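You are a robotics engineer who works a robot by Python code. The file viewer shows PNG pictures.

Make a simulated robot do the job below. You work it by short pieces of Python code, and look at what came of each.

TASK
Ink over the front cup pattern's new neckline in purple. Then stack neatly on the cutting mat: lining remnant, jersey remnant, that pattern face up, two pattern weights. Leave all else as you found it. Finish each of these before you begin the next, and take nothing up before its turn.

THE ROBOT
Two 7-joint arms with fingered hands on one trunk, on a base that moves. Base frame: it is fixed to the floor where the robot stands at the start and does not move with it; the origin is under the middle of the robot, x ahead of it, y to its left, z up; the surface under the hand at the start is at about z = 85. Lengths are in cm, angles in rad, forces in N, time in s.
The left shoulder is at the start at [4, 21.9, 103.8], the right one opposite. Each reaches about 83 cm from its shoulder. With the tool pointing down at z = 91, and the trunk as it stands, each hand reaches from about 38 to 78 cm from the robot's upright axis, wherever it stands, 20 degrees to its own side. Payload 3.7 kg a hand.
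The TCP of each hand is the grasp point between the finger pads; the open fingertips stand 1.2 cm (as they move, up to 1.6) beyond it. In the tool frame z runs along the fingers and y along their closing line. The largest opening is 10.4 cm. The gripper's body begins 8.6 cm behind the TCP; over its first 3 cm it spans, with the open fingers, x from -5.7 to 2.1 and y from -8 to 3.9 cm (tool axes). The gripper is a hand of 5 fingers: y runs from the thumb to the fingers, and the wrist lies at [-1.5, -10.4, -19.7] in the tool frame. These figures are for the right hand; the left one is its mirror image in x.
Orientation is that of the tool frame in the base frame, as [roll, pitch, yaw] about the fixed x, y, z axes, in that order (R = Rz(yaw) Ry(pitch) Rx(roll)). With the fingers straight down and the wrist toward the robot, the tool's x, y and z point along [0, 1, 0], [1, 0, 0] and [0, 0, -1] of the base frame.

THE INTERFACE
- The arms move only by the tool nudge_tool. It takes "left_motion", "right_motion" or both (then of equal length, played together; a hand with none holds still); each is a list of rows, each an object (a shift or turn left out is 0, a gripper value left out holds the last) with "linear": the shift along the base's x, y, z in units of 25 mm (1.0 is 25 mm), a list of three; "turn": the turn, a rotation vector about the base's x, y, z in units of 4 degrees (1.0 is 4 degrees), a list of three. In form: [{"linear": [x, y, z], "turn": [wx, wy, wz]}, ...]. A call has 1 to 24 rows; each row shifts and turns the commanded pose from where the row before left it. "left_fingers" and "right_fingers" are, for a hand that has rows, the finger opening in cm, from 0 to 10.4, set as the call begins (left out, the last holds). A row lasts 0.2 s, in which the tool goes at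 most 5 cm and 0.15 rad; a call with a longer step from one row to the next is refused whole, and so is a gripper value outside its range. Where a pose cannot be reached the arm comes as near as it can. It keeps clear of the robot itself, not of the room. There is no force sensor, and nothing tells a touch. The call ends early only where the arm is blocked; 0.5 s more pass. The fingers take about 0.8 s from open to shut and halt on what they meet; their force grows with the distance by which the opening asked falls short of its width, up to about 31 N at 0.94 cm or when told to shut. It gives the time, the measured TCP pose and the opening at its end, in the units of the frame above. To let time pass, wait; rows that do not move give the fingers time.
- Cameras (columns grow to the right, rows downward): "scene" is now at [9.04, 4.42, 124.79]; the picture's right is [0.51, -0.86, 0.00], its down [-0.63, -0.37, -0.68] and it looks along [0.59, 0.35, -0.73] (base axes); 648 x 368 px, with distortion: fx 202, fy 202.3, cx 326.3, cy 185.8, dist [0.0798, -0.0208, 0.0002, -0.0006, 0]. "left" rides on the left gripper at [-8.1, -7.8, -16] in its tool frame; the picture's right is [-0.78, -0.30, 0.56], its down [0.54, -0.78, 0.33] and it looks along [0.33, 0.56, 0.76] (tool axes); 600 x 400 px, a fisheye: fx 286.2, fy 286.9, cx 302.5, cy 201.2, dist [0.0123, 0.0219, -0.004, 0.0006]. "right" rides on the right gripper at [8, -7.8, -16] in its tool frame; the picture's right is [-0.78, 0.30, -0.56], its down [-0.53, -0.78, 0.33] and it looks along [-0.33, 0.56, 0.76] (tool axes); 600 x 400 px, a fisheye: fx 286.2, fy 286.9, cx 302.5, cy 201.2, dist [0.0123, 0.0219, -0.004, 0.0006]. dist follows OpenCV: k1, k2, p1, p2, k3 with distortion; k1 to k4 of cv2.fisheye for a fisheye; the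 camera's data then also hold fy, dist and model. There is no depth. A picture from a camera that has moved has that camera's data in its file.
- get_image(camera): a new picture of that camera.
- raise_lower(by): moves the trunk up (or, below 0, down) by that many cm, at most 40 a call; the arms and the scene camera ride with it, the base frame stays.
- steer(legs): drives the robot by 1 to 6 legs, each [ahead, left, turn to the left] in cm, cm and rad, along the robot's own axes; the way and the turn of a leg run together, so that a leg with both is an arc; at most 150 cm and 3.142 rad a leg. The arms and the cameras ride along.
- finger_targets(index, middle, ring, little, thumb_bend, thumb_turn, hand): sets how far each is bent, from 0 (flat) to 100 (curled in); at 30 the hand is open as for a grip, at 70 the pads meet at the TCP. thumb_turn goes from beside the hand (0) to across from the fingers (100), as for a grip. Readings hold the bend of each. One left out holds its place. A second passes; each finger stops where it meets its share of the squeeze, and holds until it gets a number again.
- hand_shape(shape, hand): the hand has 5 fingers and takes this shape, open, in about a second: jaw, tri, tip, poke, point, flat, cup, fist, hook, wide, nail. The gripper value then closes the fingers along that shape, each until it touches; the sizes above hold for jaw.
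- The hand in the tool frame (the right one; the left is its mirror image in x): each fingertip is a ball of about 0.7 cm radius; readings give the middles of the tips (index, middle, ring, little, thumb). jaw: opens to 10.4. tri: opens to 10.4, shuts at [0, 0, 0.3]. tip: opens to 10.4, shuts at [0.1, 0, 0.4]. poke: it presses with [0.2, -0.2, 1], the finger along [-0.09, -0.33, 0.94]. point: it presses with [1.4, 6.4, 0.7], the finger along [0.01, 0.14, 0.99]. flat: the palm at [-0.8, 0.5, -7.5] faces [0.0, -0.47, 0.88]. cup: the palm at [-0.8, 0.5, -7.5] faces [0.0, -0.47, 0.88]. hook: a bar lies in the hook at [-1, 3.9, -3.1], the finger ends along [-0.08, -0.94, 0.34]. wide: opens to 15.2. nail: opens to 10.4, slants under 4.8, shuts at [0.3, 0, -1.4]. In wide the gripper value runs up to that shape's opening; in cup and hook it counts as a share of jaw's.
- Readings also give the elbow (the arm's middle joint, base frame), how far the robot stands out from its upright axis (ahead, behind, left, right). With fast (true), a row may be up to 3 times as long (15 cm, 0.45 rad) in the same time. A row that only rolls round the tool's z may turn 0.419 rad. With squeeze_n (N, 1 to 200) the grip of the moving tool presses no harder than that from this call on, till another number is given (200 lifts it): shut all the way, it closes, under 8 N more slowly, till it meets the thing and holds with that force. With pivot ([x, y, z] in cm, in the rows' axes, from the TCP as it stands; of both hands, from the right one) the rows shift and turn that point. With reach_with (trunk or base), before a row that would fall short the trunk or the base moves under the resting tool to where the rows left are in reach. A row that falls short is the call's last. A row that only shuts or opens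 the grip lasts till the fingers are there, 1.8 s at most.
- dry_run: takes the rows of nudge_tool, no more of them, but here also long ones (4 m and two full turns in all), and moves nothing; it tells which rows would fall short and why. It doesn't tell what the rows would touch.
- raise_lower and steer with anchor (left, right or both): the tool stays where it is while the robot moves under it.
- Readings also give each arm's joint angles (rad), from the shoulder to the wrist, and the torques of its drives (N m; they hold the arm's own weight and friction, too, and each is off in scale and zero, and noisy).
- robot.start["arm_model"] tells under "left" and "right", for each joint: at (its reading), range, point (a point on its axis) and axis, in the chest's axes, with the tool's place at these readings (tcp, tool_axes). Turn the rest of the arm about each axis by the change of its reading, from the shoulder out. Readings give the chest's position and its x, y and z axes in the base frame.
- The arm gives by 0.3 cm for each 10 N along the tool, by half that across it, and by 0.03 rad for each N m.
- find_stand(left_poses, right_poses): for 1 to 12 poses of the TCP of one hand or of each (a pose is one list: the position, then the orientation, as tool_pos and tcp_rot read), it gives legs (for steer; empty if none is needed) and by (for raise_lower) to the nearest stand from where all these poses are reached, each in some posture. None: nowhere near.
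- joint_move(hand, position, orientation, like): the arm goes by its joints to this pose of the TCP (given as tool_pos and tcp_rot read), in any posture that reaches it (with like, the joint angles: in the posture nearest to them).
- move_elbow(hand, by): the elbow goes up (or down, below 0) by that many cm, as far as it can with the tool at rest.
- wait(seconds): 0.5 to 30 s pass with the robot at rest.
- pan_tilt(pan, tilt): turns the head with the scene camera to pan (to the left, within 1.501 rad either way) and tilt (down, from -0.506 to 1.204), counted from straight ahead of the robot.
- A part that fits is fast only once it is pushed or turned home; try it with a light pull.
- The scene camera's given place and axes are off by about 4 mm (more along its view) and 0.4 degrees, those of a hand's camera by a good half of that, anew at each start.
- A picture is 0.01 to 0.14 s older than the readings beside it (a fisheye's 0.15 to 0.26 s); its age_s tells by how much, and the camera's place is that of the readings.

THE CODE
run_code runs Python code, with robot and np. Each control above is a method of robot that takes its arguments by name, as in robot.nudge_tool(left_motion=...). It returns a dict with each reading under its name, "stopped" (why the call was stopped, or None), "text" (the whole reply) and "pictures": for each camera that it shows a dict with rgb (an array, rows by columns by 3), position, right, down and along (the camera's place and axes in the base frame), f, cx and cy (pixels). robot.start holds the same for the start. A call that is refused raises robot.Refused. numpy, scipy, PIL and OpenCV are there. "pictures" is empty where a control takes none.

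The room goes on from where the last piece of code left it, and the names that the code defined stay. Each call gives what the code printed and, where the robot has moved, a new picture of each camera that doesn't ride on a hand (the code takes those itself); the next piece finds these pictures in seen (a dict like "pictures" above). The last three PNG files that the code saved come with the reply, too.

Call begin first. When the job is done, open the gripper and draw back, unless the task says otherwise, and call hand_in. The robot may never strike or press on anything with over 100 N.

Request:
begin()

```text
The code runs in /workdir/runs/start0.
t: 0.0
left_tool_pos: [39.41, 43.75, 102.42]
left_tcp_rot: [-3.14, 0.002, 1.57]
left_grip_width: 10.35
left_shape: jaw
left_bend: [30.0, 30.0, 30.0, 30.0, 30.0, 97.0]
left_fingertips: [[-0.62, 5.8, 0.3], [1.13, 5.88, 0.41], [2.86, 6.06, 0.0], [4.32, 5.7, -1.89], [0.01, -5.82, 0.19]]
left_joint angles: [0.223, 1.658, 0.354, 1.902, 1.621, -1.48, 0.361]
left_joint torques: [6.23, 11.57, 5.5, -0.58, -0.31, 0.67, -0.04]
left_elbow: [5.19, 53.46, 107.68]
right_tool_pos: [41.83, 7.83, 106.34]
right_tcp_rot: [3.14, 0.001, 1.571]
right_grip_width: 10.35
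right_shape: jaw
right_bend: [30.0, 30.0, 30.0, 30.0, 30.0, 97.0]
right_fingertips: [[0.56, 5.87, 0.25], [-1.04, 5.87, 0.41], [-2.78, 5.9, -0.01], [-4.33, 5.71, -1.91], [0.01, -5.86, 0.19]]
right_joint angles: [2.098, 0.082, -1.393, 1.613, -1.682, 1.742, -1.63]
right_joint torques: [12.4, 2.18, 7.06, -3.96, -0.91, -0.11, 0.04]
right_elbow: [31.34, -22.42, 120.16]
trunk travel left (down, up): [-27.5, 19.6]
robot x, y, heading: [-0.09, -0.23, 0.001]
stands out: [49.5, 40.9, 60.1, 28.1]
chest position: [0.08, 0.26, 103.77]
chest axes: [[1.0, 0.0, -0.0007], [0.0, 1.0, -0.0024], [0.0007, 0.0024, 1.0]]
head pan, tilt: [0.536, 0.817]
at 0 s; pictures: scene
```

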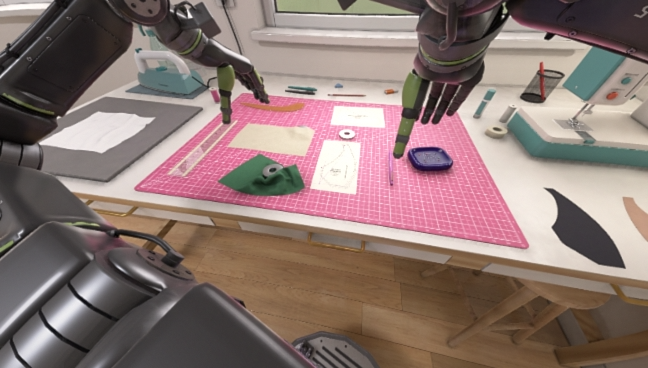

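```python
from PIL import Image
import cv2, time
def save(p,name,scale=1,crop=None):
    im=Image.fromarray(p['rgb'])
    if crop: im=im.crop(crop)
    if scale!=1: im=im.resize((int(im.width*scale),int(im.height*scale)),Image.BICUBIC)
    im.save(name)
print(robot.start.keys())
r=robot.get_image(camera='scene'); print(r['text']); ps=r['pictures']['scene']; print({k:v for k,v in ps.items() if k!='rgb'})
save(ps,'scene.png',2.5)
r=robot.get_image(camera='left'); pl=r['pictures']['left']; print({k:v for k,v in pl.items() if k!='rgb'})
save(pl,'left.png',2)
r=robot.get_image(camera='right'); pr=r['pictures']['right']; print({k:v for k,v in pr.items() if k!='rgb'})
save(pr,'right.png',2)
print(robot.start['arm_model'])
```

```text
dict_keys(['stopped', 'text', 't', 'left_tool_pos', 'left_tcp_rot', 'left_grip_width', 'left_shape', 'left_bend', 'left_fingertips', 'left_joint angles', 'left_joint torques', 'left_elbow', 'right_tool_pos', 'right_tcp_rot', 'right_grip_width', 'right_shape', 'right_bend', 'right_fingertips', 'right_joint angles', 'right_joint torques', 'right_elbow', 'trunk travel left (down, up)', 'robot x, y, heading', 'stands out', 'chest position', 'chest axes', 'head pan, tilt', 'pictures', 'arm_model'])
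taken
{'position': array([  9.04,   4.42, 124.79]), 'right': array([ 0.51  , -0.8602,  0.0017]), 'down': array([-0.6271, -0.3731, -0.6838]), 'along': array([ 0.5888,  0.3477, -0.7297]), 'f': 202.0, 'cx': 326.3, 'cy': 185.8, 'fy': 202.3, 'dist': array([ 0.0798, -0.0208,  0.0002, -0.0006,  0.    ]), 'model': 'radial', 'age_s': 0.094}
{'position': array([ 31.66,  35.77, 118.33]), 'right': array([-0.2954, -0.776 , -0.5572]), 'down': array([-0.7774,  0.5342, -0.332 ]), 'along': array([ 0.5554,  0.3351, -0.7611]), 'f': 286.2, 'cx': 302.5, 'cy': 201.2, 'fy': 286.9, 'dist': array([ 0.0123,  0.0219, -0.004 ,  0.0006]), 'model': 'fisheye', 'age_s': 0.163}
{'position': array([ 33.99,  16.06, 122.33]), 'right': array([ 0.2949, -0.776 ,  0.5575]), 'down': array([-0.7772, -0.5342, -0.3325]), 'along': array([ 0.5559, -0.3352, -0.7607]), 'f': 286.2, 'cx': 302.5, 'cy': 201.2, 'fy': 286.9, 'dist': array([ 0.0123,  0.0219, -0.004 ,  0.0006]), 'model': 'fisheye', 'age_s': 0.219}
{'left': {'at': [0.22305, 1.65719, 0.355, 1.90241, 1.62228, -1.48039, 0.36111], 'range': [[-1.15192, 2.96706], [-0.40143, 2.56563], [-2.56563, 2.56563], [0.03491, 2.51327], [-2.86234, 2.86234], [-2.00713, 2.00713], [-3.00197, 3.00197]], 'point': [[3.93, 14.82, 0.1], [3.93, 21.67, 0.11], [3.74, 31.15, 0.94], [4.99, 53.2, 3.95], [12.98, 51.75, 9.04], [28.87, 44.7, 18.75], [32.18, 44.72, 14.36]], 'axis': [[0.0, -1.0, -0.0024], [0.9751, -0.0005, 0.2218], [0.0192, -0.9961, -0.0866], [0.5462, 0.083, -0.8335], [-0.798, 0.3538, -0.4878], [-0.2822, -0.9347, -0.2163], [-0.6023, -0.0028, 0.7982]], 'slides': [False, False, False, False, False, False, False], 'tcp': [39.33, 43.27, -0.97], 'tool_axes': [[0.0002, 1.0, 0.0037], [1.0, -0.0002, 0.0007], [0.0007, 0.0037, -1.0]]}, 'right': {'at': [2.09876, 0.08238, -1.39312, 1.61303, -1.6825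, 1.74131, -1.63014], 'range': [[-1.15192, 2.96706], [-0.40143, 2.56563], [-2.56563, 2.56563], [0.03491, 2.51327], [-2.86234, 2.86234], [-2.00713, 2.00713], [-3.00197, 3.00197]], 'point': [[3.93, -15.31, 0.03], [3.93, -22.16, 0.01], [12.11, -22.96, 4.79], [31.18, -22.85, 16.34], [32.38, -13.72, 18.99], [31.28, 5.85, 22.47], [34.59, 5.87, 18.08]], 'axis': [[0.0, -1.0, -0.0024], [0.5044, 0.002, -0.8635], [0.8605, -0.0835, 0.5025], [-0.509, -0.1781, 0.8421], [-0.0554, 0.9831, 0.1744], [-0.7969, 0.0617, -0.601], [0.6023, 0.003, -0.7983]], 'slides': [False, False, False, False, False, False, False], 'tcp': [41.74, 7.43, 2.75], 'tool_axes': [[0.0001, 1.0, 0.0038], [1.0, -0.0001, 0.0006], [0.0006, 0.0038, -1.0]]}}
at 0 s; pictures: scene.png, left.png, right.png
```

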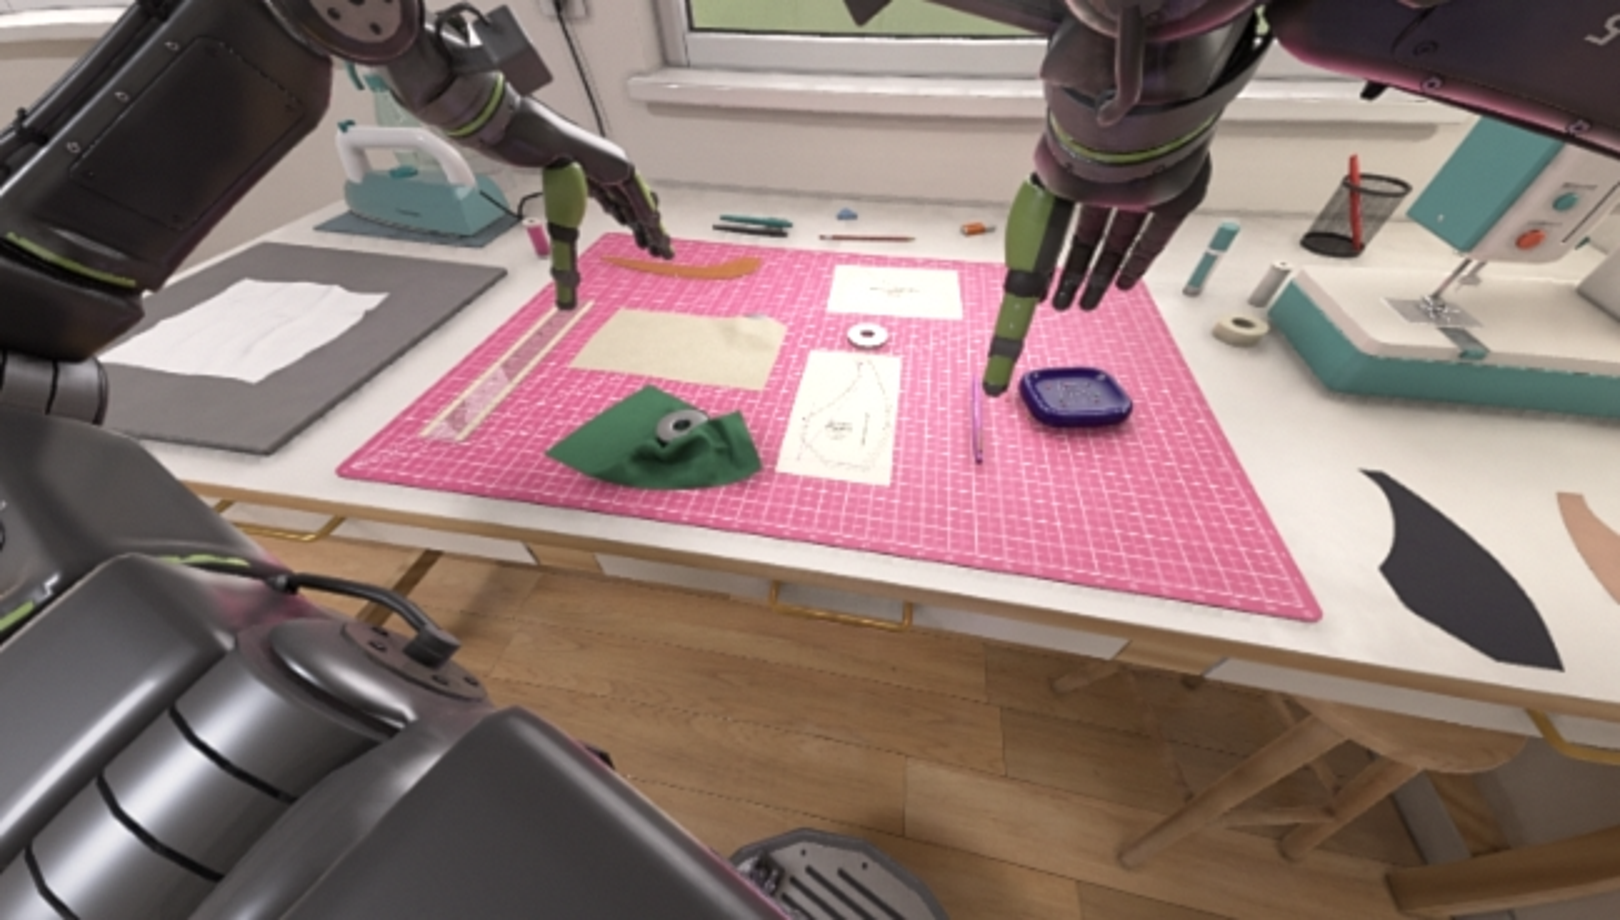

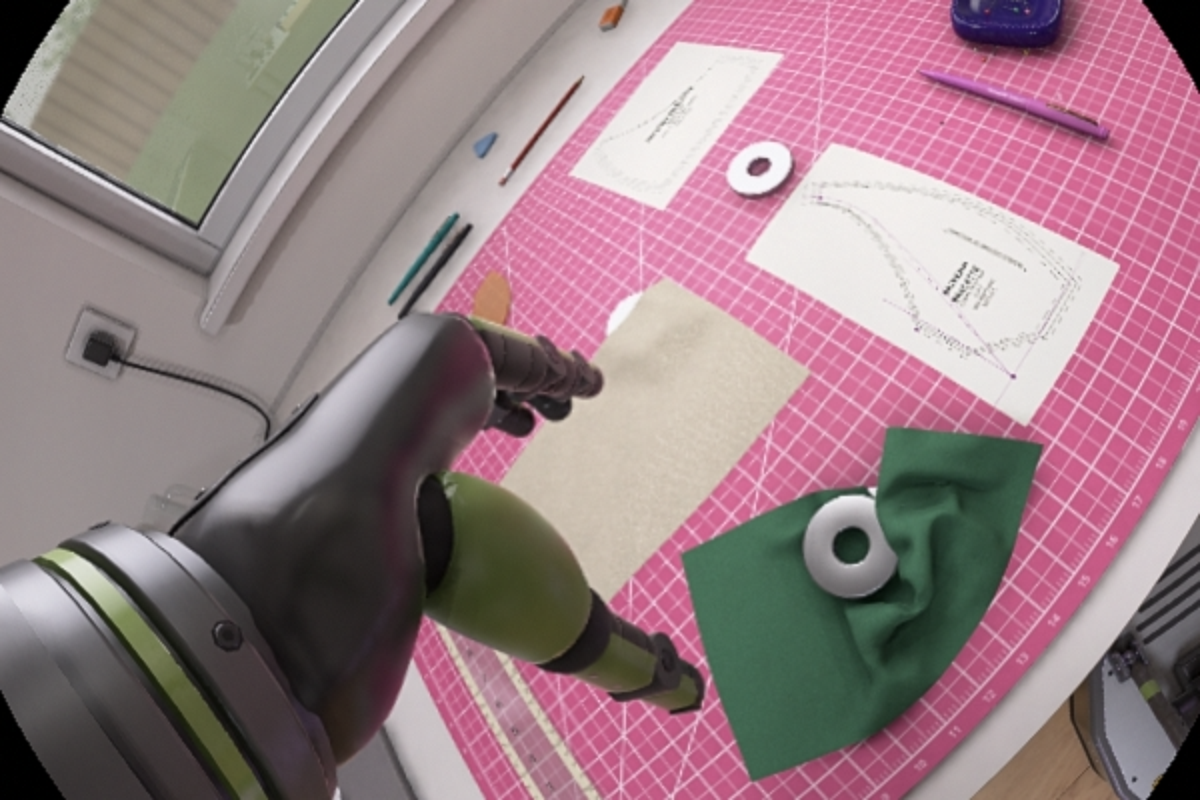

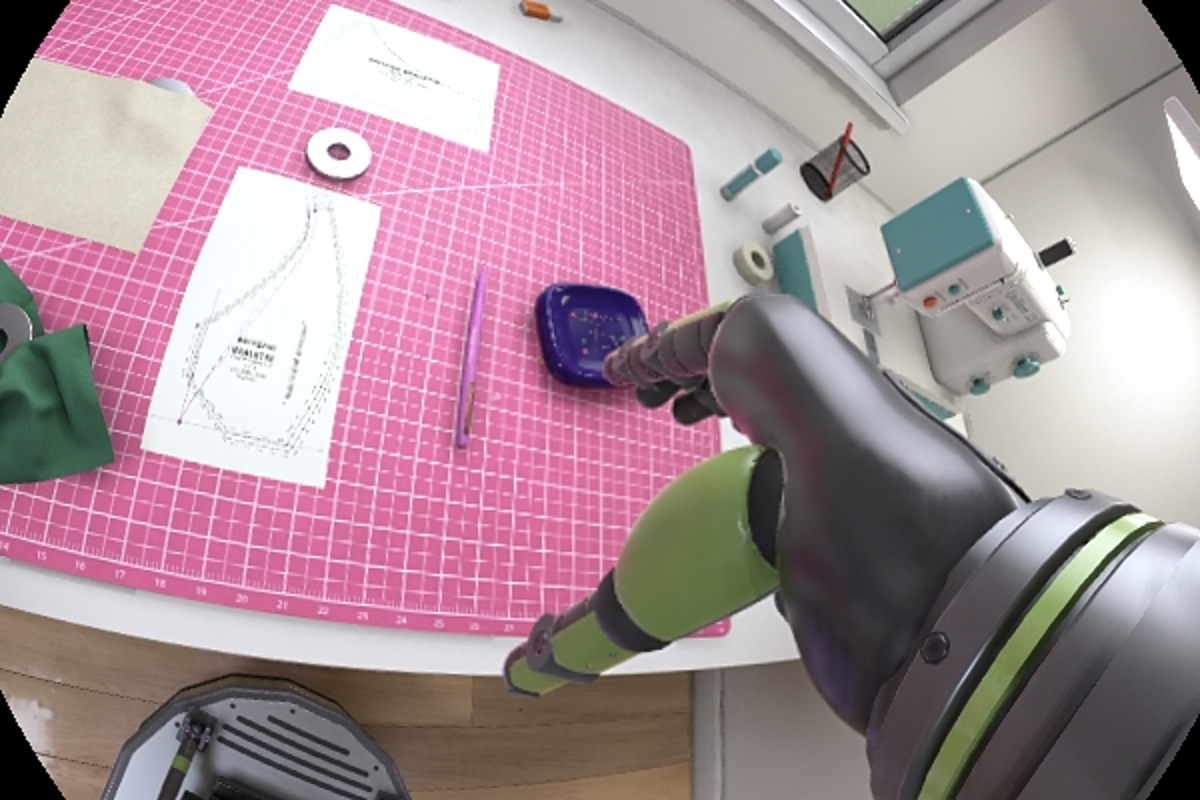

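```python
from scipy.spatial.transform import Rotation as Rot
def proj(p,P):
    P=np.asarray(P,float); sh=P.shape[:-1]; P=P.reshape(-1,3)
    R=np.array([p['right'],p['down'],p['along']])
    c=(P-p['position'])@R.T
    d=p['dist']
    if p['model']=='fisheye':
        r=np.hypot(c[:,0],c[:,1]); th=np.arctan2(r,c[:,2])
        td=th*(1+d[0]*th**2+d[1]*th**4+d[2]*th**6+d[3]*th**8)
        x=c[:,0]/np.maximum(r,1e-9)*td; y=c[:,1]/np.maximum(r,1e-9)*td
    else:
        z=np.maximum(c[:,2],1e-3)
        a=c[:,0]/z; b=c[:,1]/z; r2=a*a+b*b
        k=1+d[0]*r2+d[1]*r2**2+d[4]*r2**3
        x=a*k+2*d[2]*a*b+d[3]*(r2+2*a*a); y=b*k+d[2]*(r2+2*b*b)+2*d[3]*a*b
        x[r2>4.2]=1e3
    return np.stack([x*p['f']+p['cx'],y*p['fy']+p['cy']],-1).reshape(sh+(2,))
def ray(p,uv):
    uv=np.asarray(uv,float).reshape(-1,1,2)
    K=np.array([[p['f'],0,p['cx']],[0,p['fy'],p['cy']],[0,0,1]])
    if p['model']=='fisheye':
        x=(uv[:,0,0]-p['cx'])/p['f']; y=(uv[:,0,1]-p['cy'])/p['fy']; td=np.hypot(x,y); th=td.copy(); d=p['dist']
        for i in range(20): th=td/(1+d[0]*th**2+d[1]*th**4+d[2]*th**6+d[3]*th**8)
        c=np.stack([np.sin(th)*x/np.maximum(td,1e-9),np.sin(th)*y/np.maximum(td,1e-9),np.cos(th)],-1)
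    else:
        n=cv2.undistortPointsIter(uv,K,np.array(p['dist']),None,None,(3,100,1e-8)).reshape(-1,2)
        c=np.c_[n,np.ones(len(n))]; c/=np.linalg.norm(c,axis=1)[:,None]
    R=np.array([p['right'],p['down'],p['along']])
    return c@R
def hit(p,uv,z=85):
    d=ray(p,uv); t=(z-p['position'][2])/d[:,2]
    return (p['position']+d*t[:,None]).squeeze()
def tri(obs):
    A=np.zeros((3,3));b=np.zeros(3)
    for p,uv in obs:
        d=ray(p,uv)[0]; M=np.eye(3)-np.outer(d,d); A+=M;b+=M@p['position']
    X=np.linalg.solve(A,b)
    return X,[np.round(proj(p,X)-np.array(uv),1) for p,uv in obs]
def ortho(p,x0,x1,y0,y1,z=85,s=12,grid=5,name=None):
    # up = +x, left = +y
    xs=x1-(np.arange(int((x1-x0)*s))+.5)/s; ys=y1-(np.arange(int((y1-y0)*s))+.5)/s
    X,Y=np.meshgrid(xs,ys,indexing='ij')
    uv=proj(p,np.stack([X,Y,np.full_like(X,z)],-1)).astype(np.float32)
    im=cv2.remap(p['rgb'],uv[...,0],uv[...,1],cv2.INTER_CUBIC)
    if grid:
        im=im.copy()
        for x in np.arange(np.ceil(x0/grid)*grid,x1,grid):
            r=int((x1-x)*s); cv2.putText(im,'%g'%x,(2,r+4),0,0.45,(0,0,255),1)
            for y in np.arange(np.ceil(y0/grid)*grid,y1,grid):
                c=int((y1-y)*s); cv2.drawMarker(im,(c,r),(0,0,255),cv2.MARKER_CROSS,7,1)
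        for y in np.arange(np.ceil(y0/grid)*grid,y1,grid):
            c=int((y1-y)*s); cv2.putText(im,'%g'%y,(c-8,12),0,0.45,(0,0,255),1)
    if name: Image.fromarray(im).save(name)
    return im
ortho(ps,10,90,-30,80,name='o1.png');
ortho(pl,10,90,-30,80,name='o2.png');
ortho(pr,10,90,-30,80,name='o3.png');
print(tri([(pl,(1013/2,376/2)),(pr,(180/2,421/2))]))
print(tri([(pl,(820/2,198/2)),(pr,(315/2,210/2))]))
print(tri([(pl,(1119/2,265/2)),(pr,(324/2,486/2)),(ps,(890/2.5,485/2.5))]))
```

```text
(array([41.36941121, 26.0612262 , 84.98704979]), [array([-1.2, -1.4]), array([-0.7,  1.5])])
(array([60.59520488, 28.31459205, 84.7987566 ]), [array([-0.9, -0.8]), array([-0.4,  1.1])])
(array([43.12438458, 15.61446933, 84.42722882]), [array([-1.7, -0.5]), array([1.2, 2.5]), array([-0.6, -0.4])])
at 0 s; pictures: o1.png, o2.png, o3.png
```

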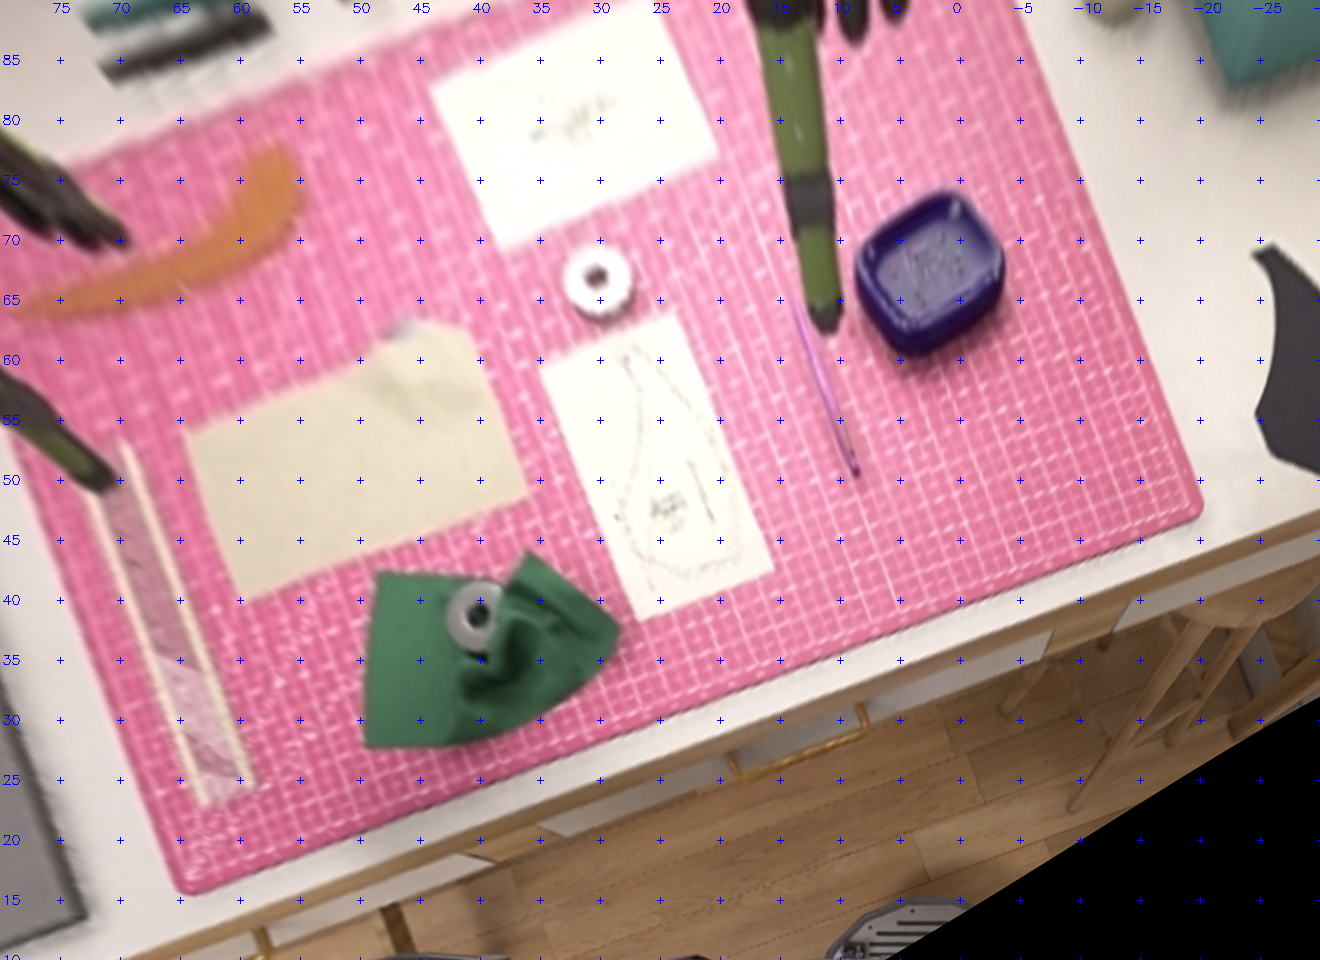

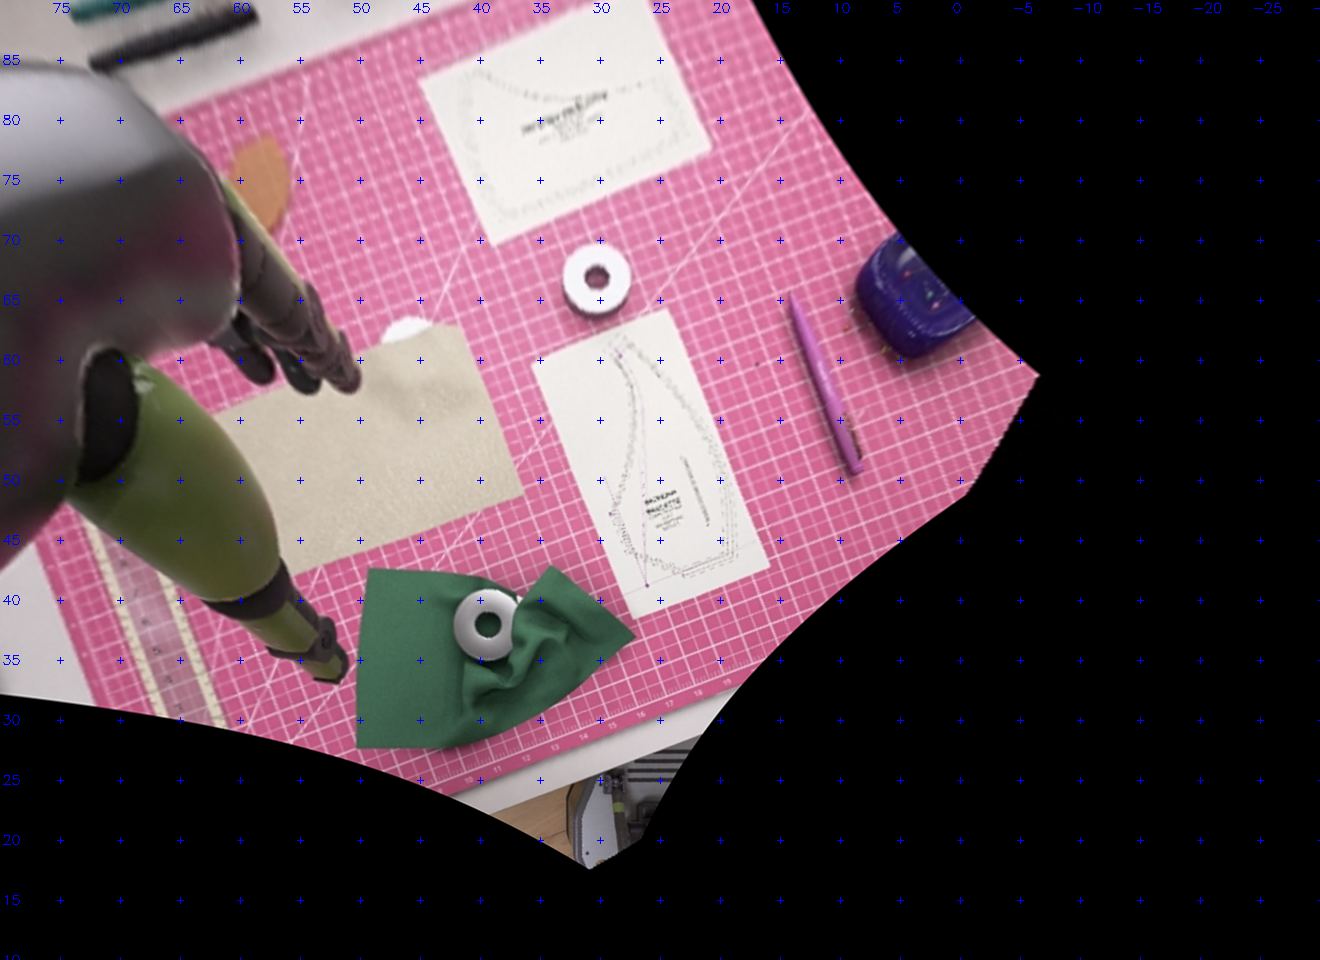

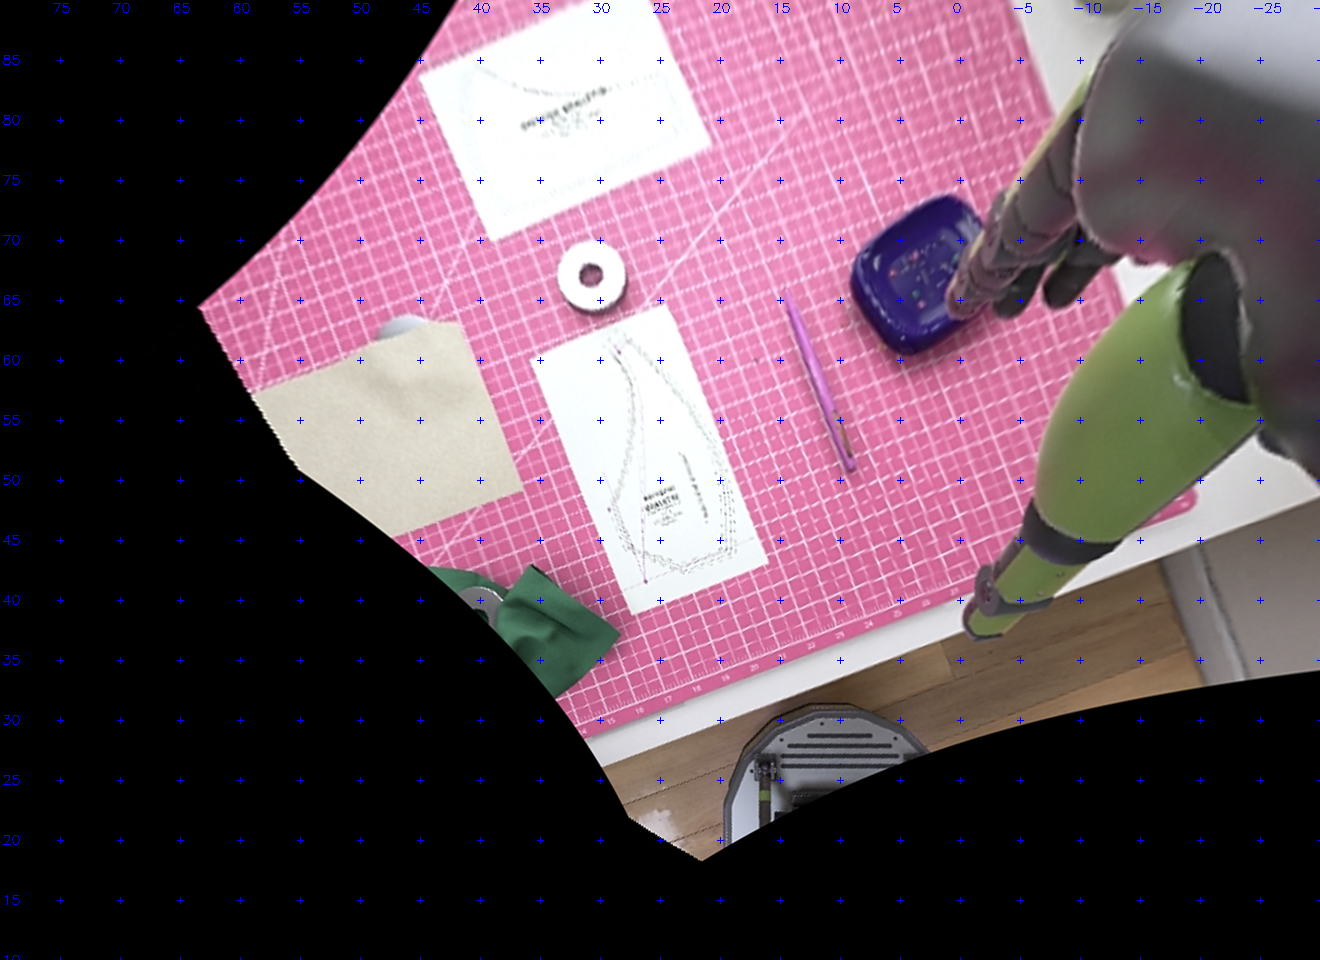

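```python
ims=[]
for pan,tilt in [(1.4,0.6),(-0.6,0.6),(-1.45,0.8)]:
    r=robot.pan_tilt(pan=pan,tilt=tilt)
    p=robot.get_image(camera='scene')['pictures']['scene']; ims.append(p)
for i,p in enumerate(ims): save(p,f'look{i}.png',2)
r=robot.pan_tilt(pan=0.5,tilt=0.8); print(r['text'])
```

```text
t: 7.8
left_tool_pos: [39.42, 43.77, 102.43]
left_tcp_rot: [-3.138, 0.002, 1.57]
left_grip_width: 10.35
left_shape: jaw
left_bend: [30.0, 30.0, 30.0, 30.0, 30.0, 97.0]
left_fingertips: [[-0.62, 5.8, 0.3], [1.13, 5.88, 0.41], [2.86, 6.06, 0.0], [4.32, 5.7, -1.89], [0.01, -5.82, 0.19]]
left_joint angles: [0.222, 1.658, 0.354, 1.901, 1.625, -1.48, 0.36]
left_joint torques: [6.27, 11.33, 5.61, -0.62, -0.33, 0.69, -0.04]
left_elbow: [5.12, 53.31, 107.53]
right_tool_pos: [41.82, 7.85, 106.35]
right_tcp_rot: [3.141, 0.001, 1.571]
right_grip_width: 10.35
right_shape: jaw
right_bend: [30.0, 30.0, 30.0, 30.0, 30.0, 97.0]
right_fingertips: [[0.56, 5.87, 0.25], [-1.04, 5.87, 0.41], [-2.78, 5.9, -0.01], [-4.33, 5.71, -1.91], [0.01, -5.86, 0.19]]
right_joint angles: [2.1, 0.082, -1.393, 1.611, -1.682, 1.742, -1.632]
right_joint torques: [12.33, 2.21, 7.14, -3.99, -0.9, -0.1, 0.04]
right_elbow: [31.23, -22.43, 119.77]
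trunk travel left (down, up): [-27.5, 19.6]
robot x, y, heading: [-0.09, -0.23, 0.001]
stands out: [49.5, 40.9, 60.1, 28.1]
chest position: [0.07, 0.26, 103.77]
chest axes: [[1.0, 0.0, -0.0007], [0.0, 1.0, -0.0024], [0.0007, 0.0024, 1.0]]
head pan, tilt: [0.501, 0.799]
at 8 s; pictures: scene, look0.png, look1.png, look2.png
```

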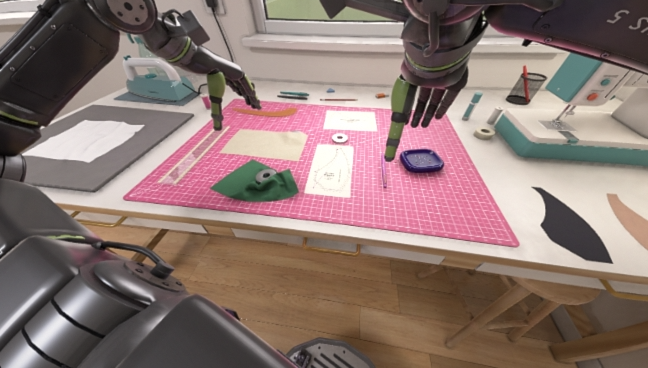

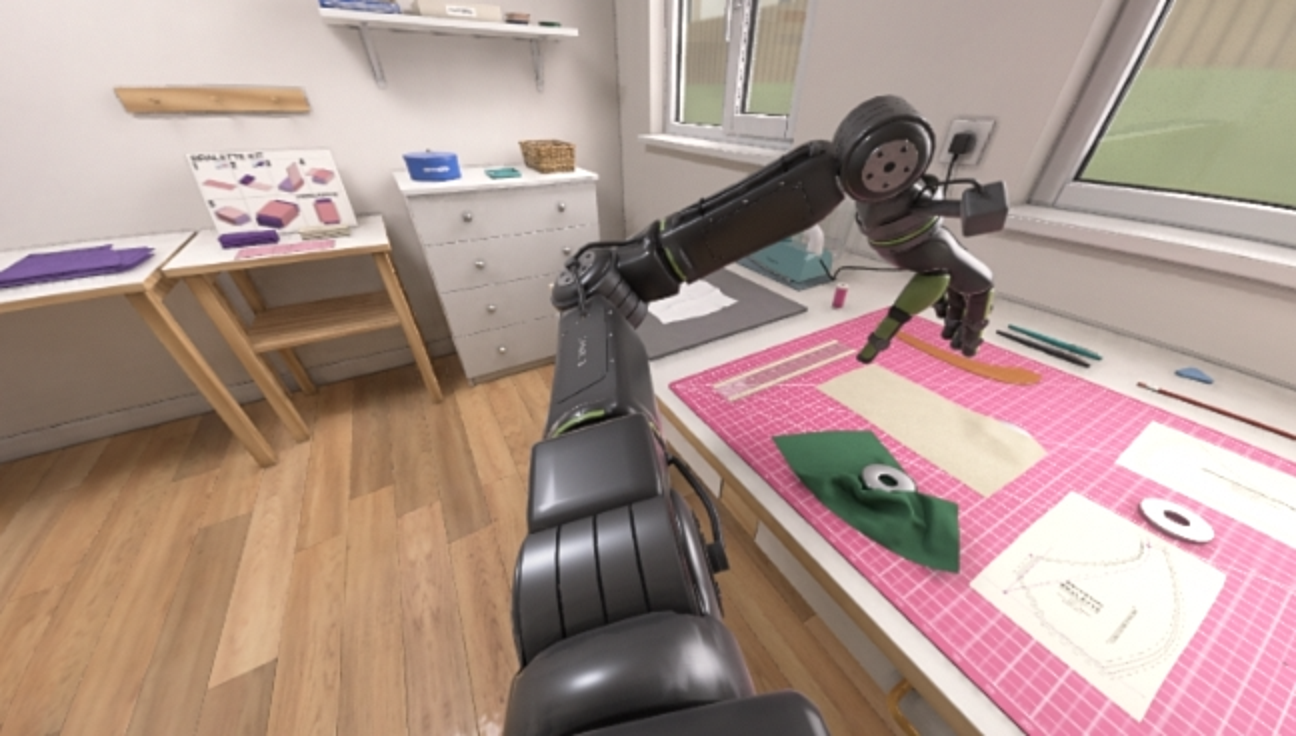

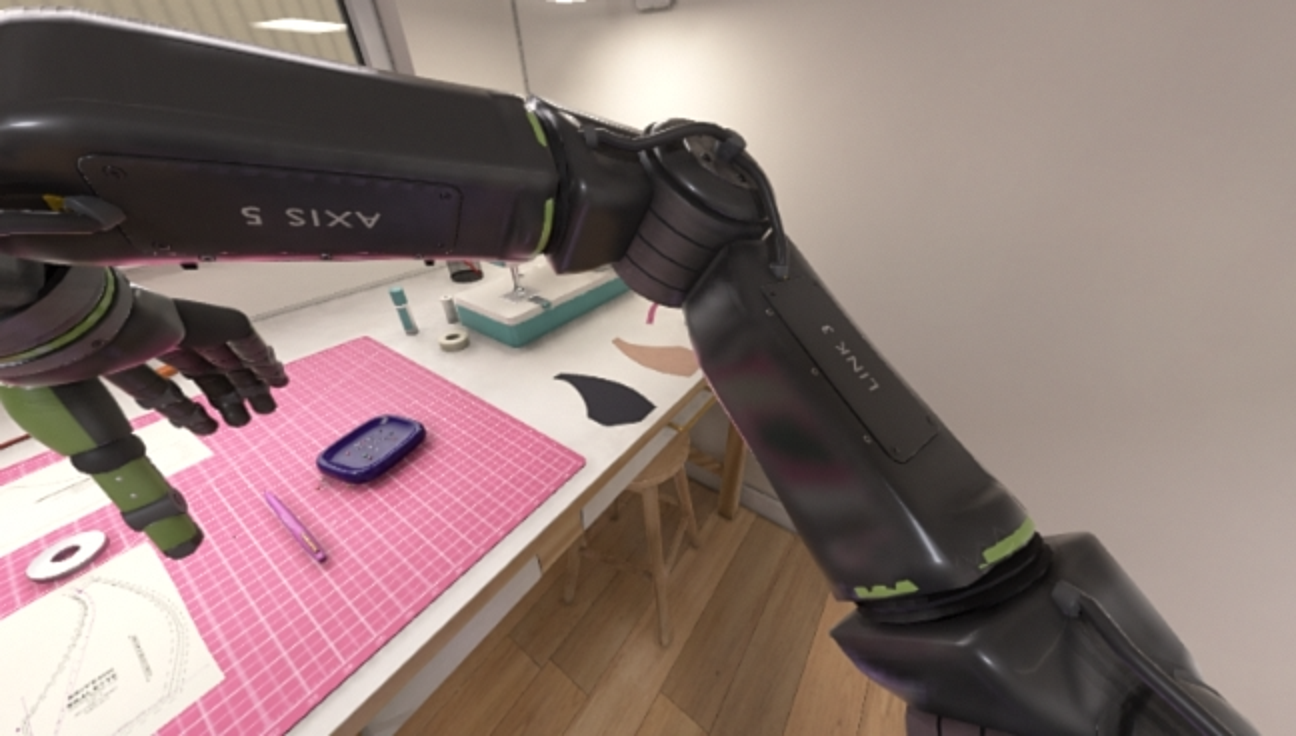

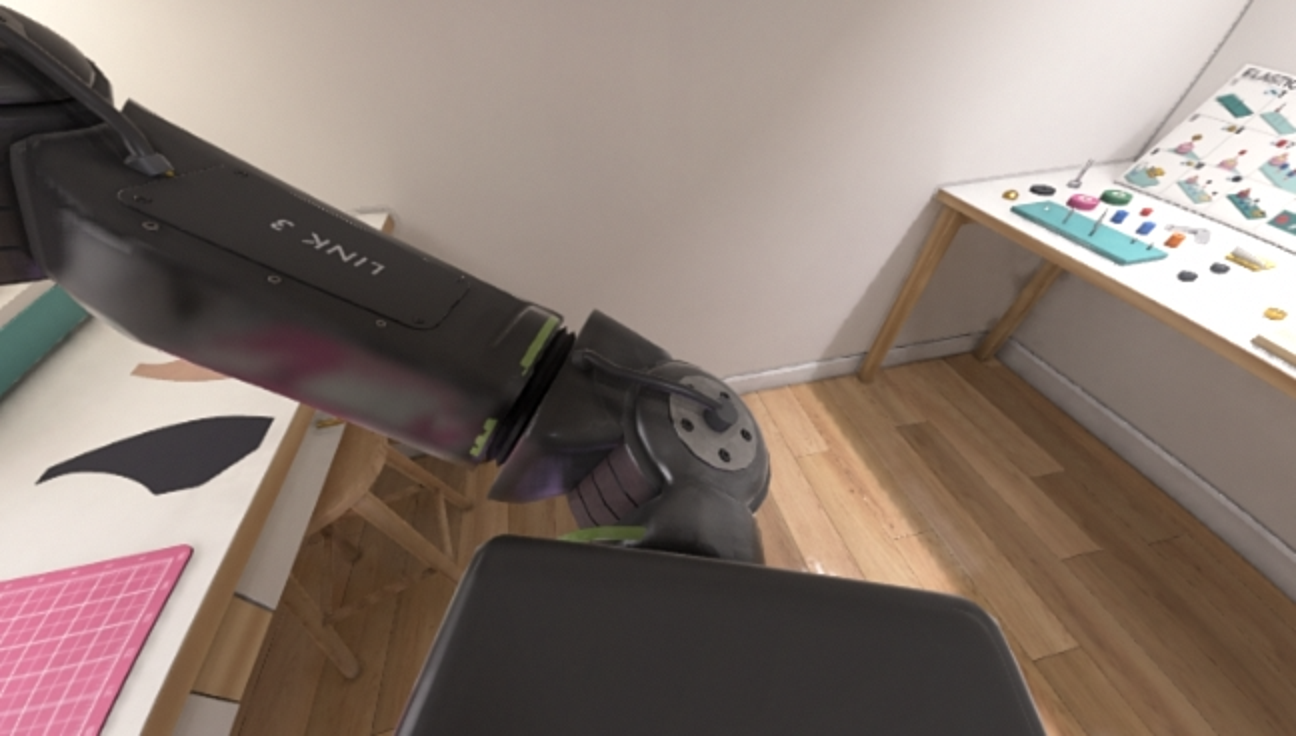

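```python
TH=0.362
RW=Rot.from_euler('z',TH).as_matrix()   # table frame -> base frame
last={}
def upd(r):
    global last
    if 'left_tool_pos' in r: last=r
    if r.get('stopped'): print('STOPPED:',r['stopped'])
    return r
def pose(h,r=None):
    r=r or last
    return RW.T@np.array(r[h+'_tool_pos']), RW.T@Rot.from_euler('xyz',r[h+'_tcp_rot']).as_matrix()
def pic(c):
    p=dict(robot.get_image(camera=c)['pictures'][c])
    for k in ['position','right','down','along']: p[k]=RW.T@np.array(p[k])
    return p
def toW(p):
    p=dict(p)
    for k in ['position','right','down','along']: p[k]=RW.T@np.array(p[k])
    return p
R0=np.array([[0,1,0],[1,0,0],[0,0,-1.]])
def Rz(d): return Rot.from_euler('z',d,degrees=True).as_matrix()
def Ry(d): return Rot.from_euler('y',d,degrees=True).as_matrix()
def Rx(d): return Rot.from_euler('x',d,degrees=True).as_matrix()
np.set_printoptions(precision=2,suppress=True,linewidth=160)
def st(h=None):
    for k in ([h] if h else ['left','right']):
        P,R=pose(k); print(k,P,'rel',np.degrees(Rot.from_matrix(R@R0.T).as_rotvec()),'w',last[k+'_grip_width'],last[k+'_shape'],'q',last[k+'_joint angles'],'elbow',RW.T@np.array(last[k+'_elbow']))
r=upd(robot.steer(legs=[[0,0,TH]]))
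print(r['text']); st()
r=upd(robot.pan_tilt(pan=0.1,tilt=0.85))
p0=pic('scene'); ortho(p0,25,100,-50,70,s=11,name='o1.png');
```

```text
t: 9.1
left_tool_pos: [21.22, 55.0, 102.41]
left_tcp_rot: [-3.141, 0.003, 1.936]
left_grip_width: 10.35
left_shape: jaw
left_bend: [30.0, 30.0, 30.0, 30.0, 30.0, 97.0]
left_fingertips: [[-0.62, 5.8, 0.3], [1.13, 5.88, 0.41], [2.86, 6.06, 0.0], [4.32, 5.7, -1.89], [0.01, -5.82, 0.19]]
left_joint angles: [0.223, 1.658, 0.356, 1.901, 1.623, -1.48, 0.361]
left_joint torques: [6.2, 11.42, 5.44, -0.34, -0.26, 0.81, -0.05]
left_elbow: [-14.33, 51.77, 107.52]
right_tool_pos: [36.1, 22.38, 106.34]
right_tcp_rot: [-3.139, 0.005, 1.935]
right_grip_width: 10.35
right_shape: jaw
right_bend: [30.0, 30.0, 30.0, 30.0, 30.0, 97.0]
right_fingertips: [[0.56, 5.87, 0.25], [-1.04, 5.87, 0.41], [-2.78, 5.9, -0.01], [-4.33, 5.71, -1.91], [0.01, -5.86, 0.19]]
right_joint angles: [2.1, 0.082, -1.393, 1.611, -1.681, 1.744, -1.632]
right_joint torques: [12.5, 2.8, 7.04, -3.56, -0.94, -0.04, 0.05]
right_elbow: [37.22, -10.1, 119.99]
trunk travel left (down, up): [-27.5, 19.6]
robot x, y, heading: [0.26, -0.41, 0.364]
stands out: [49.4, 41.0, 60.1, 28.0]
chest position: [-0.08, 0.33, 103.68]
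chest axes: [[0.9343, 0.3565, -0.0001], [-0.3565, 0.9343, -0.0029], [-0.001, 0.0028, 1.0]]
head pan, tilt: [0.501, 0.799]
left [ 39.32  43.92 102.41] rel [-0.17  0.03  0.18] w 10.35 jaw q [0.223, 1.658, 0.356, 1.901, 1.623, -1.48, 0.361] elbow [  4.93  53.49 107.52]
right [ 41.69   8.14 106.34] rel [-0.29  0.15  0.13] w 10.35 jaw q [2.1, 0.082, -1.393, 1.611, -1.681, 1.744, -1.632] elbow [ 31.23 -22.63 119.99]
at 10 s; pictures: scene, o1.png
```

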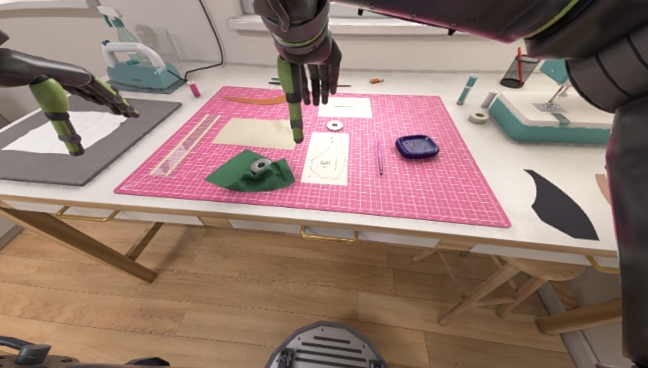

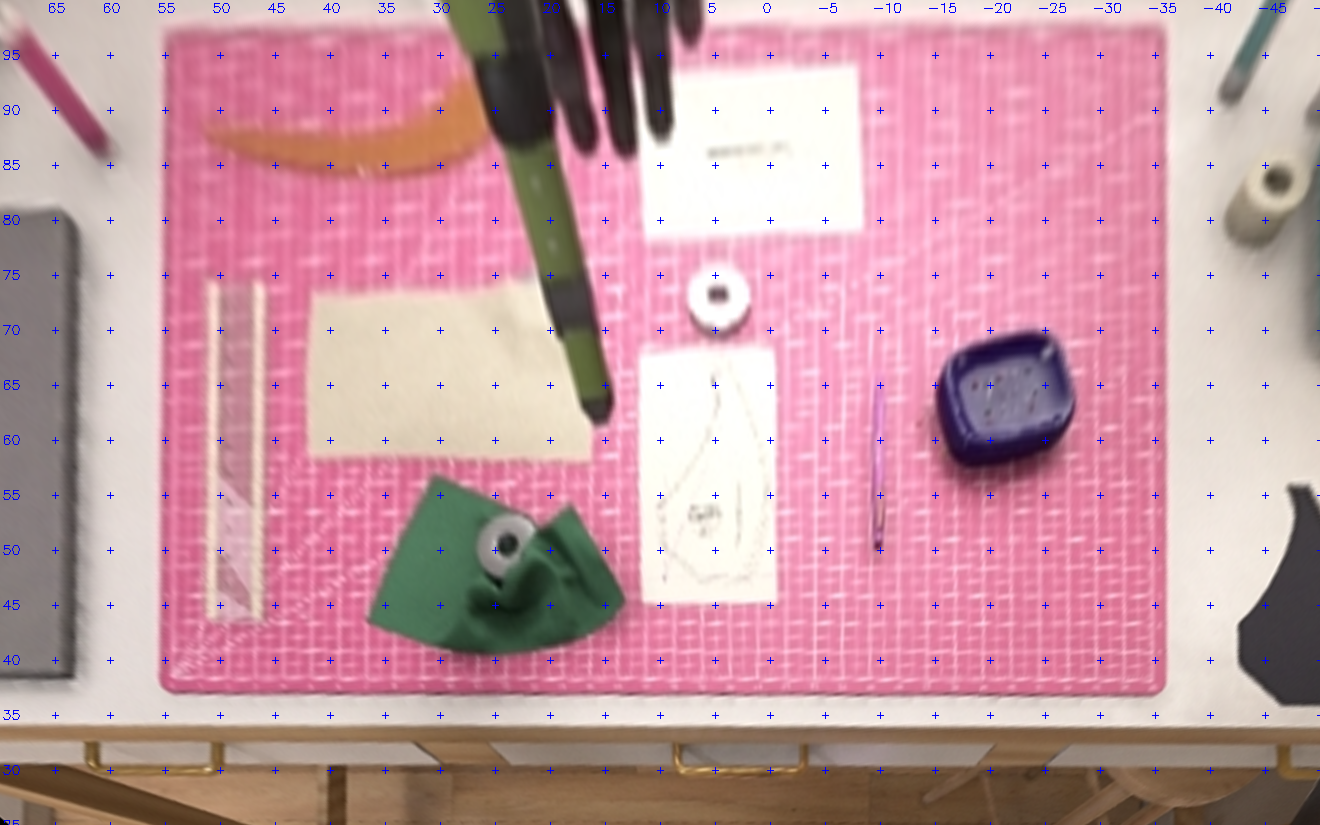

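```python
cmd={h:pose(h) for h in ['left','right']}
def sync(h=None):
    for k in ([h] if h else ['left','right']): cmd[k]=pose(k)
def mkrows(P0,Ra,wps,step,astep):
    # wps: list of (P,R); returns list of per-row absolute poses
    out=[]
    for P,R in wps:
        P=np.array(P,float); R=Ra if R is None else R
        rv=Rot.from_matrix(R@Ra.T).as_rotvec()
        n=max(1,int(np.ceil(max(np.linalg.norm(P-P0)/step,np.linalg.norm(rv)/astep)-1e-6)))
        for i in range(1,n+1):
            out.append((P0+(P-P0)*i/n,Rot.from_rotvec(rv*i/n).as_matrix()@Ra))
        P0,Ra=P,R
    return out
def rel(start,poses):
    rows=[];P0,Ra=start
    for P,R in poses:
        rows.append({'linear':[float(v) for v in RW@(P-P0)/2.5],'turn':[float(v) for v in np.degrees(RW@Rot.from_matrix(R@Ra.T).as_rotvec())/4]})
        P0,Ra=P,R
    return rows
def play(d,fing={},verbose=True,**kw):
    n=max(len(v) for v in d.values())
    d={h:list(v)+[v[-1]]*(n-len(v)) for h,v in d.items()}
    for i in range(0,n,24):
        a=dict(kw)
        for h,v in d.items():
            a[h+'_motion']=rel(cmd[h],v[i:i+24])
            if i==0 and fing.get(h) is not None: a[h+'_fingers']=float(fing[h])
        r=upd(robot.nudge_tool(**a))
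        bad=False
        for h,v in d.items():
            cmd[h]=v[i:i+24][-1]
            P,R=pose(h); e=P-cmd[h][0]; ea=np.degrees(Rot.from_matrix(R@cmd[h][1].T).as_rotvec())
            if verbose and (i+24>=n): print(h,'at',P,'err',e,'aerr',ea,'w',r[h+'_grip_width'],'t',r['t'])
        t0=r['text'].split('\n')[0]
        if r.get('stopped') or not t0.startswith('t:') or 'short' in r['text']:
            print('NOTE:',[l for l in r['text'].split('\n') if not any(l.startswith(k) for k in ['left_','right_','chest','head','stands','robot x','trunk t','t:'])])
            if r.get('stopped') or 'short' in r['text']:
                for h in d: sync(h)
                return r
    return r
def go(h,P=None,R=None,f=None,step=2.5,astep=0.1,**kw):
    P=cmd[h][0] if P is None else P
    return play({h:mkrows(*cmd[h],[(P,R)],step,astep)},{h:f},**kw)
def path(h,wps,f=None,step=2.5,astep=0.1,**kw):
    return play({h:mkrows(*cmd[h],wps,step,astep)},{h:f},**kw)
def by(h,d,**kw): return go(h,cmd[h][0]+np.array(d,float),**kw)
def dry(h,wps):
    poses=[];Ra=cmd[h][1]
    for P,R in wps:
        R=Ra if R is None else R; poses.append((np.array(P,float),R)); Ra=R
    r=robot.dry_run(**{h+'_motion':rel(cmd[h],poses)}); print(r['text']); return r
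r=go('right',[56,-3,92],R0); print(r['text'])
p1=pic('right'); save(p1,'r.png',2); ortho(p1,42,72,-15,17,s=36,name='o1.png');
```

```text
right at [55.79 -3.11 92.33] err [-0.21 -0.11  0.33] aerr [-0.23  0.15  0.01] w 10.35 t 13.4
t: 13.4
left_tool_pos: [21.42, 55.0, 102.54]
left_tcp_rot: [-3.139, 0.002, 1.935]
left_grip_width: 10.35
left_shape: jaw
left_bend: [30.0, 30.0, 30.0, 30.0, 30.0, 97.0]
left_fingertips: [[-0.62, 5.8, 0.3], [1.13, 5.88, 0.41], [2.86, 6.06, 0.0], [4.32, 5.7, -1.89], [0.01, -5.82, 0.19]]
left_joint angles: [0.223, 1.658, 0.354, 1.899, 1.625, -1.482, 0.358]
left_joint torques: [6.26, 11.35, 5.48, -0.74, -0.32, 0.61, 0.0]
left_elbow: [-14.22, 51.47, 107.5]
right_tool_pos: [53.28, 16.85, 92.33]
right_tcp_rot: [-3.139, 0.004, 1.933]
right_grip_width: 10.35
right_shape: jaw
right_bend: [30.0, 30.0, 30.0, 30.0, 30.0, 97.0]
right_fingertips: [[0.56, 5.87, 0.25], [-1.04, 5.87, 0.41], [-2.78, 5.9, -0.01], [-4.33, 5.71, -1.91], [0.01, -5.86, 0.19]]
right_joint angles: [1.84, 0.372, -1.663, 1.595, -1.934, 1.36, -1.862]
right_joint torques: [16.02, 0.02, 8.2, -2.32, -0.82, -0.22, 0.07]
right_elbow: [42.07, -17.63, 111.65]
right joints allow a turn about the tool's z of: [1.745, -0.873]
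trunk travel left (down, up): [-27.5, 19.6]
robot x, y, heading: [0.26, -0.41, 0.362]
stands out: [63.5, 40.9, 60.0, 37.8]
chest position: [0.04, 0.2, 103.67]
chest axes: [[0.9345, 0.3559, -0.0012], [-0.3559, 0.9345, -0.0017], [0.0005, 0.002, 1.0]]
head pan, tilt: [0.101, 0.85]
at 13 s; pictures: scene, r.png, o1.png
```

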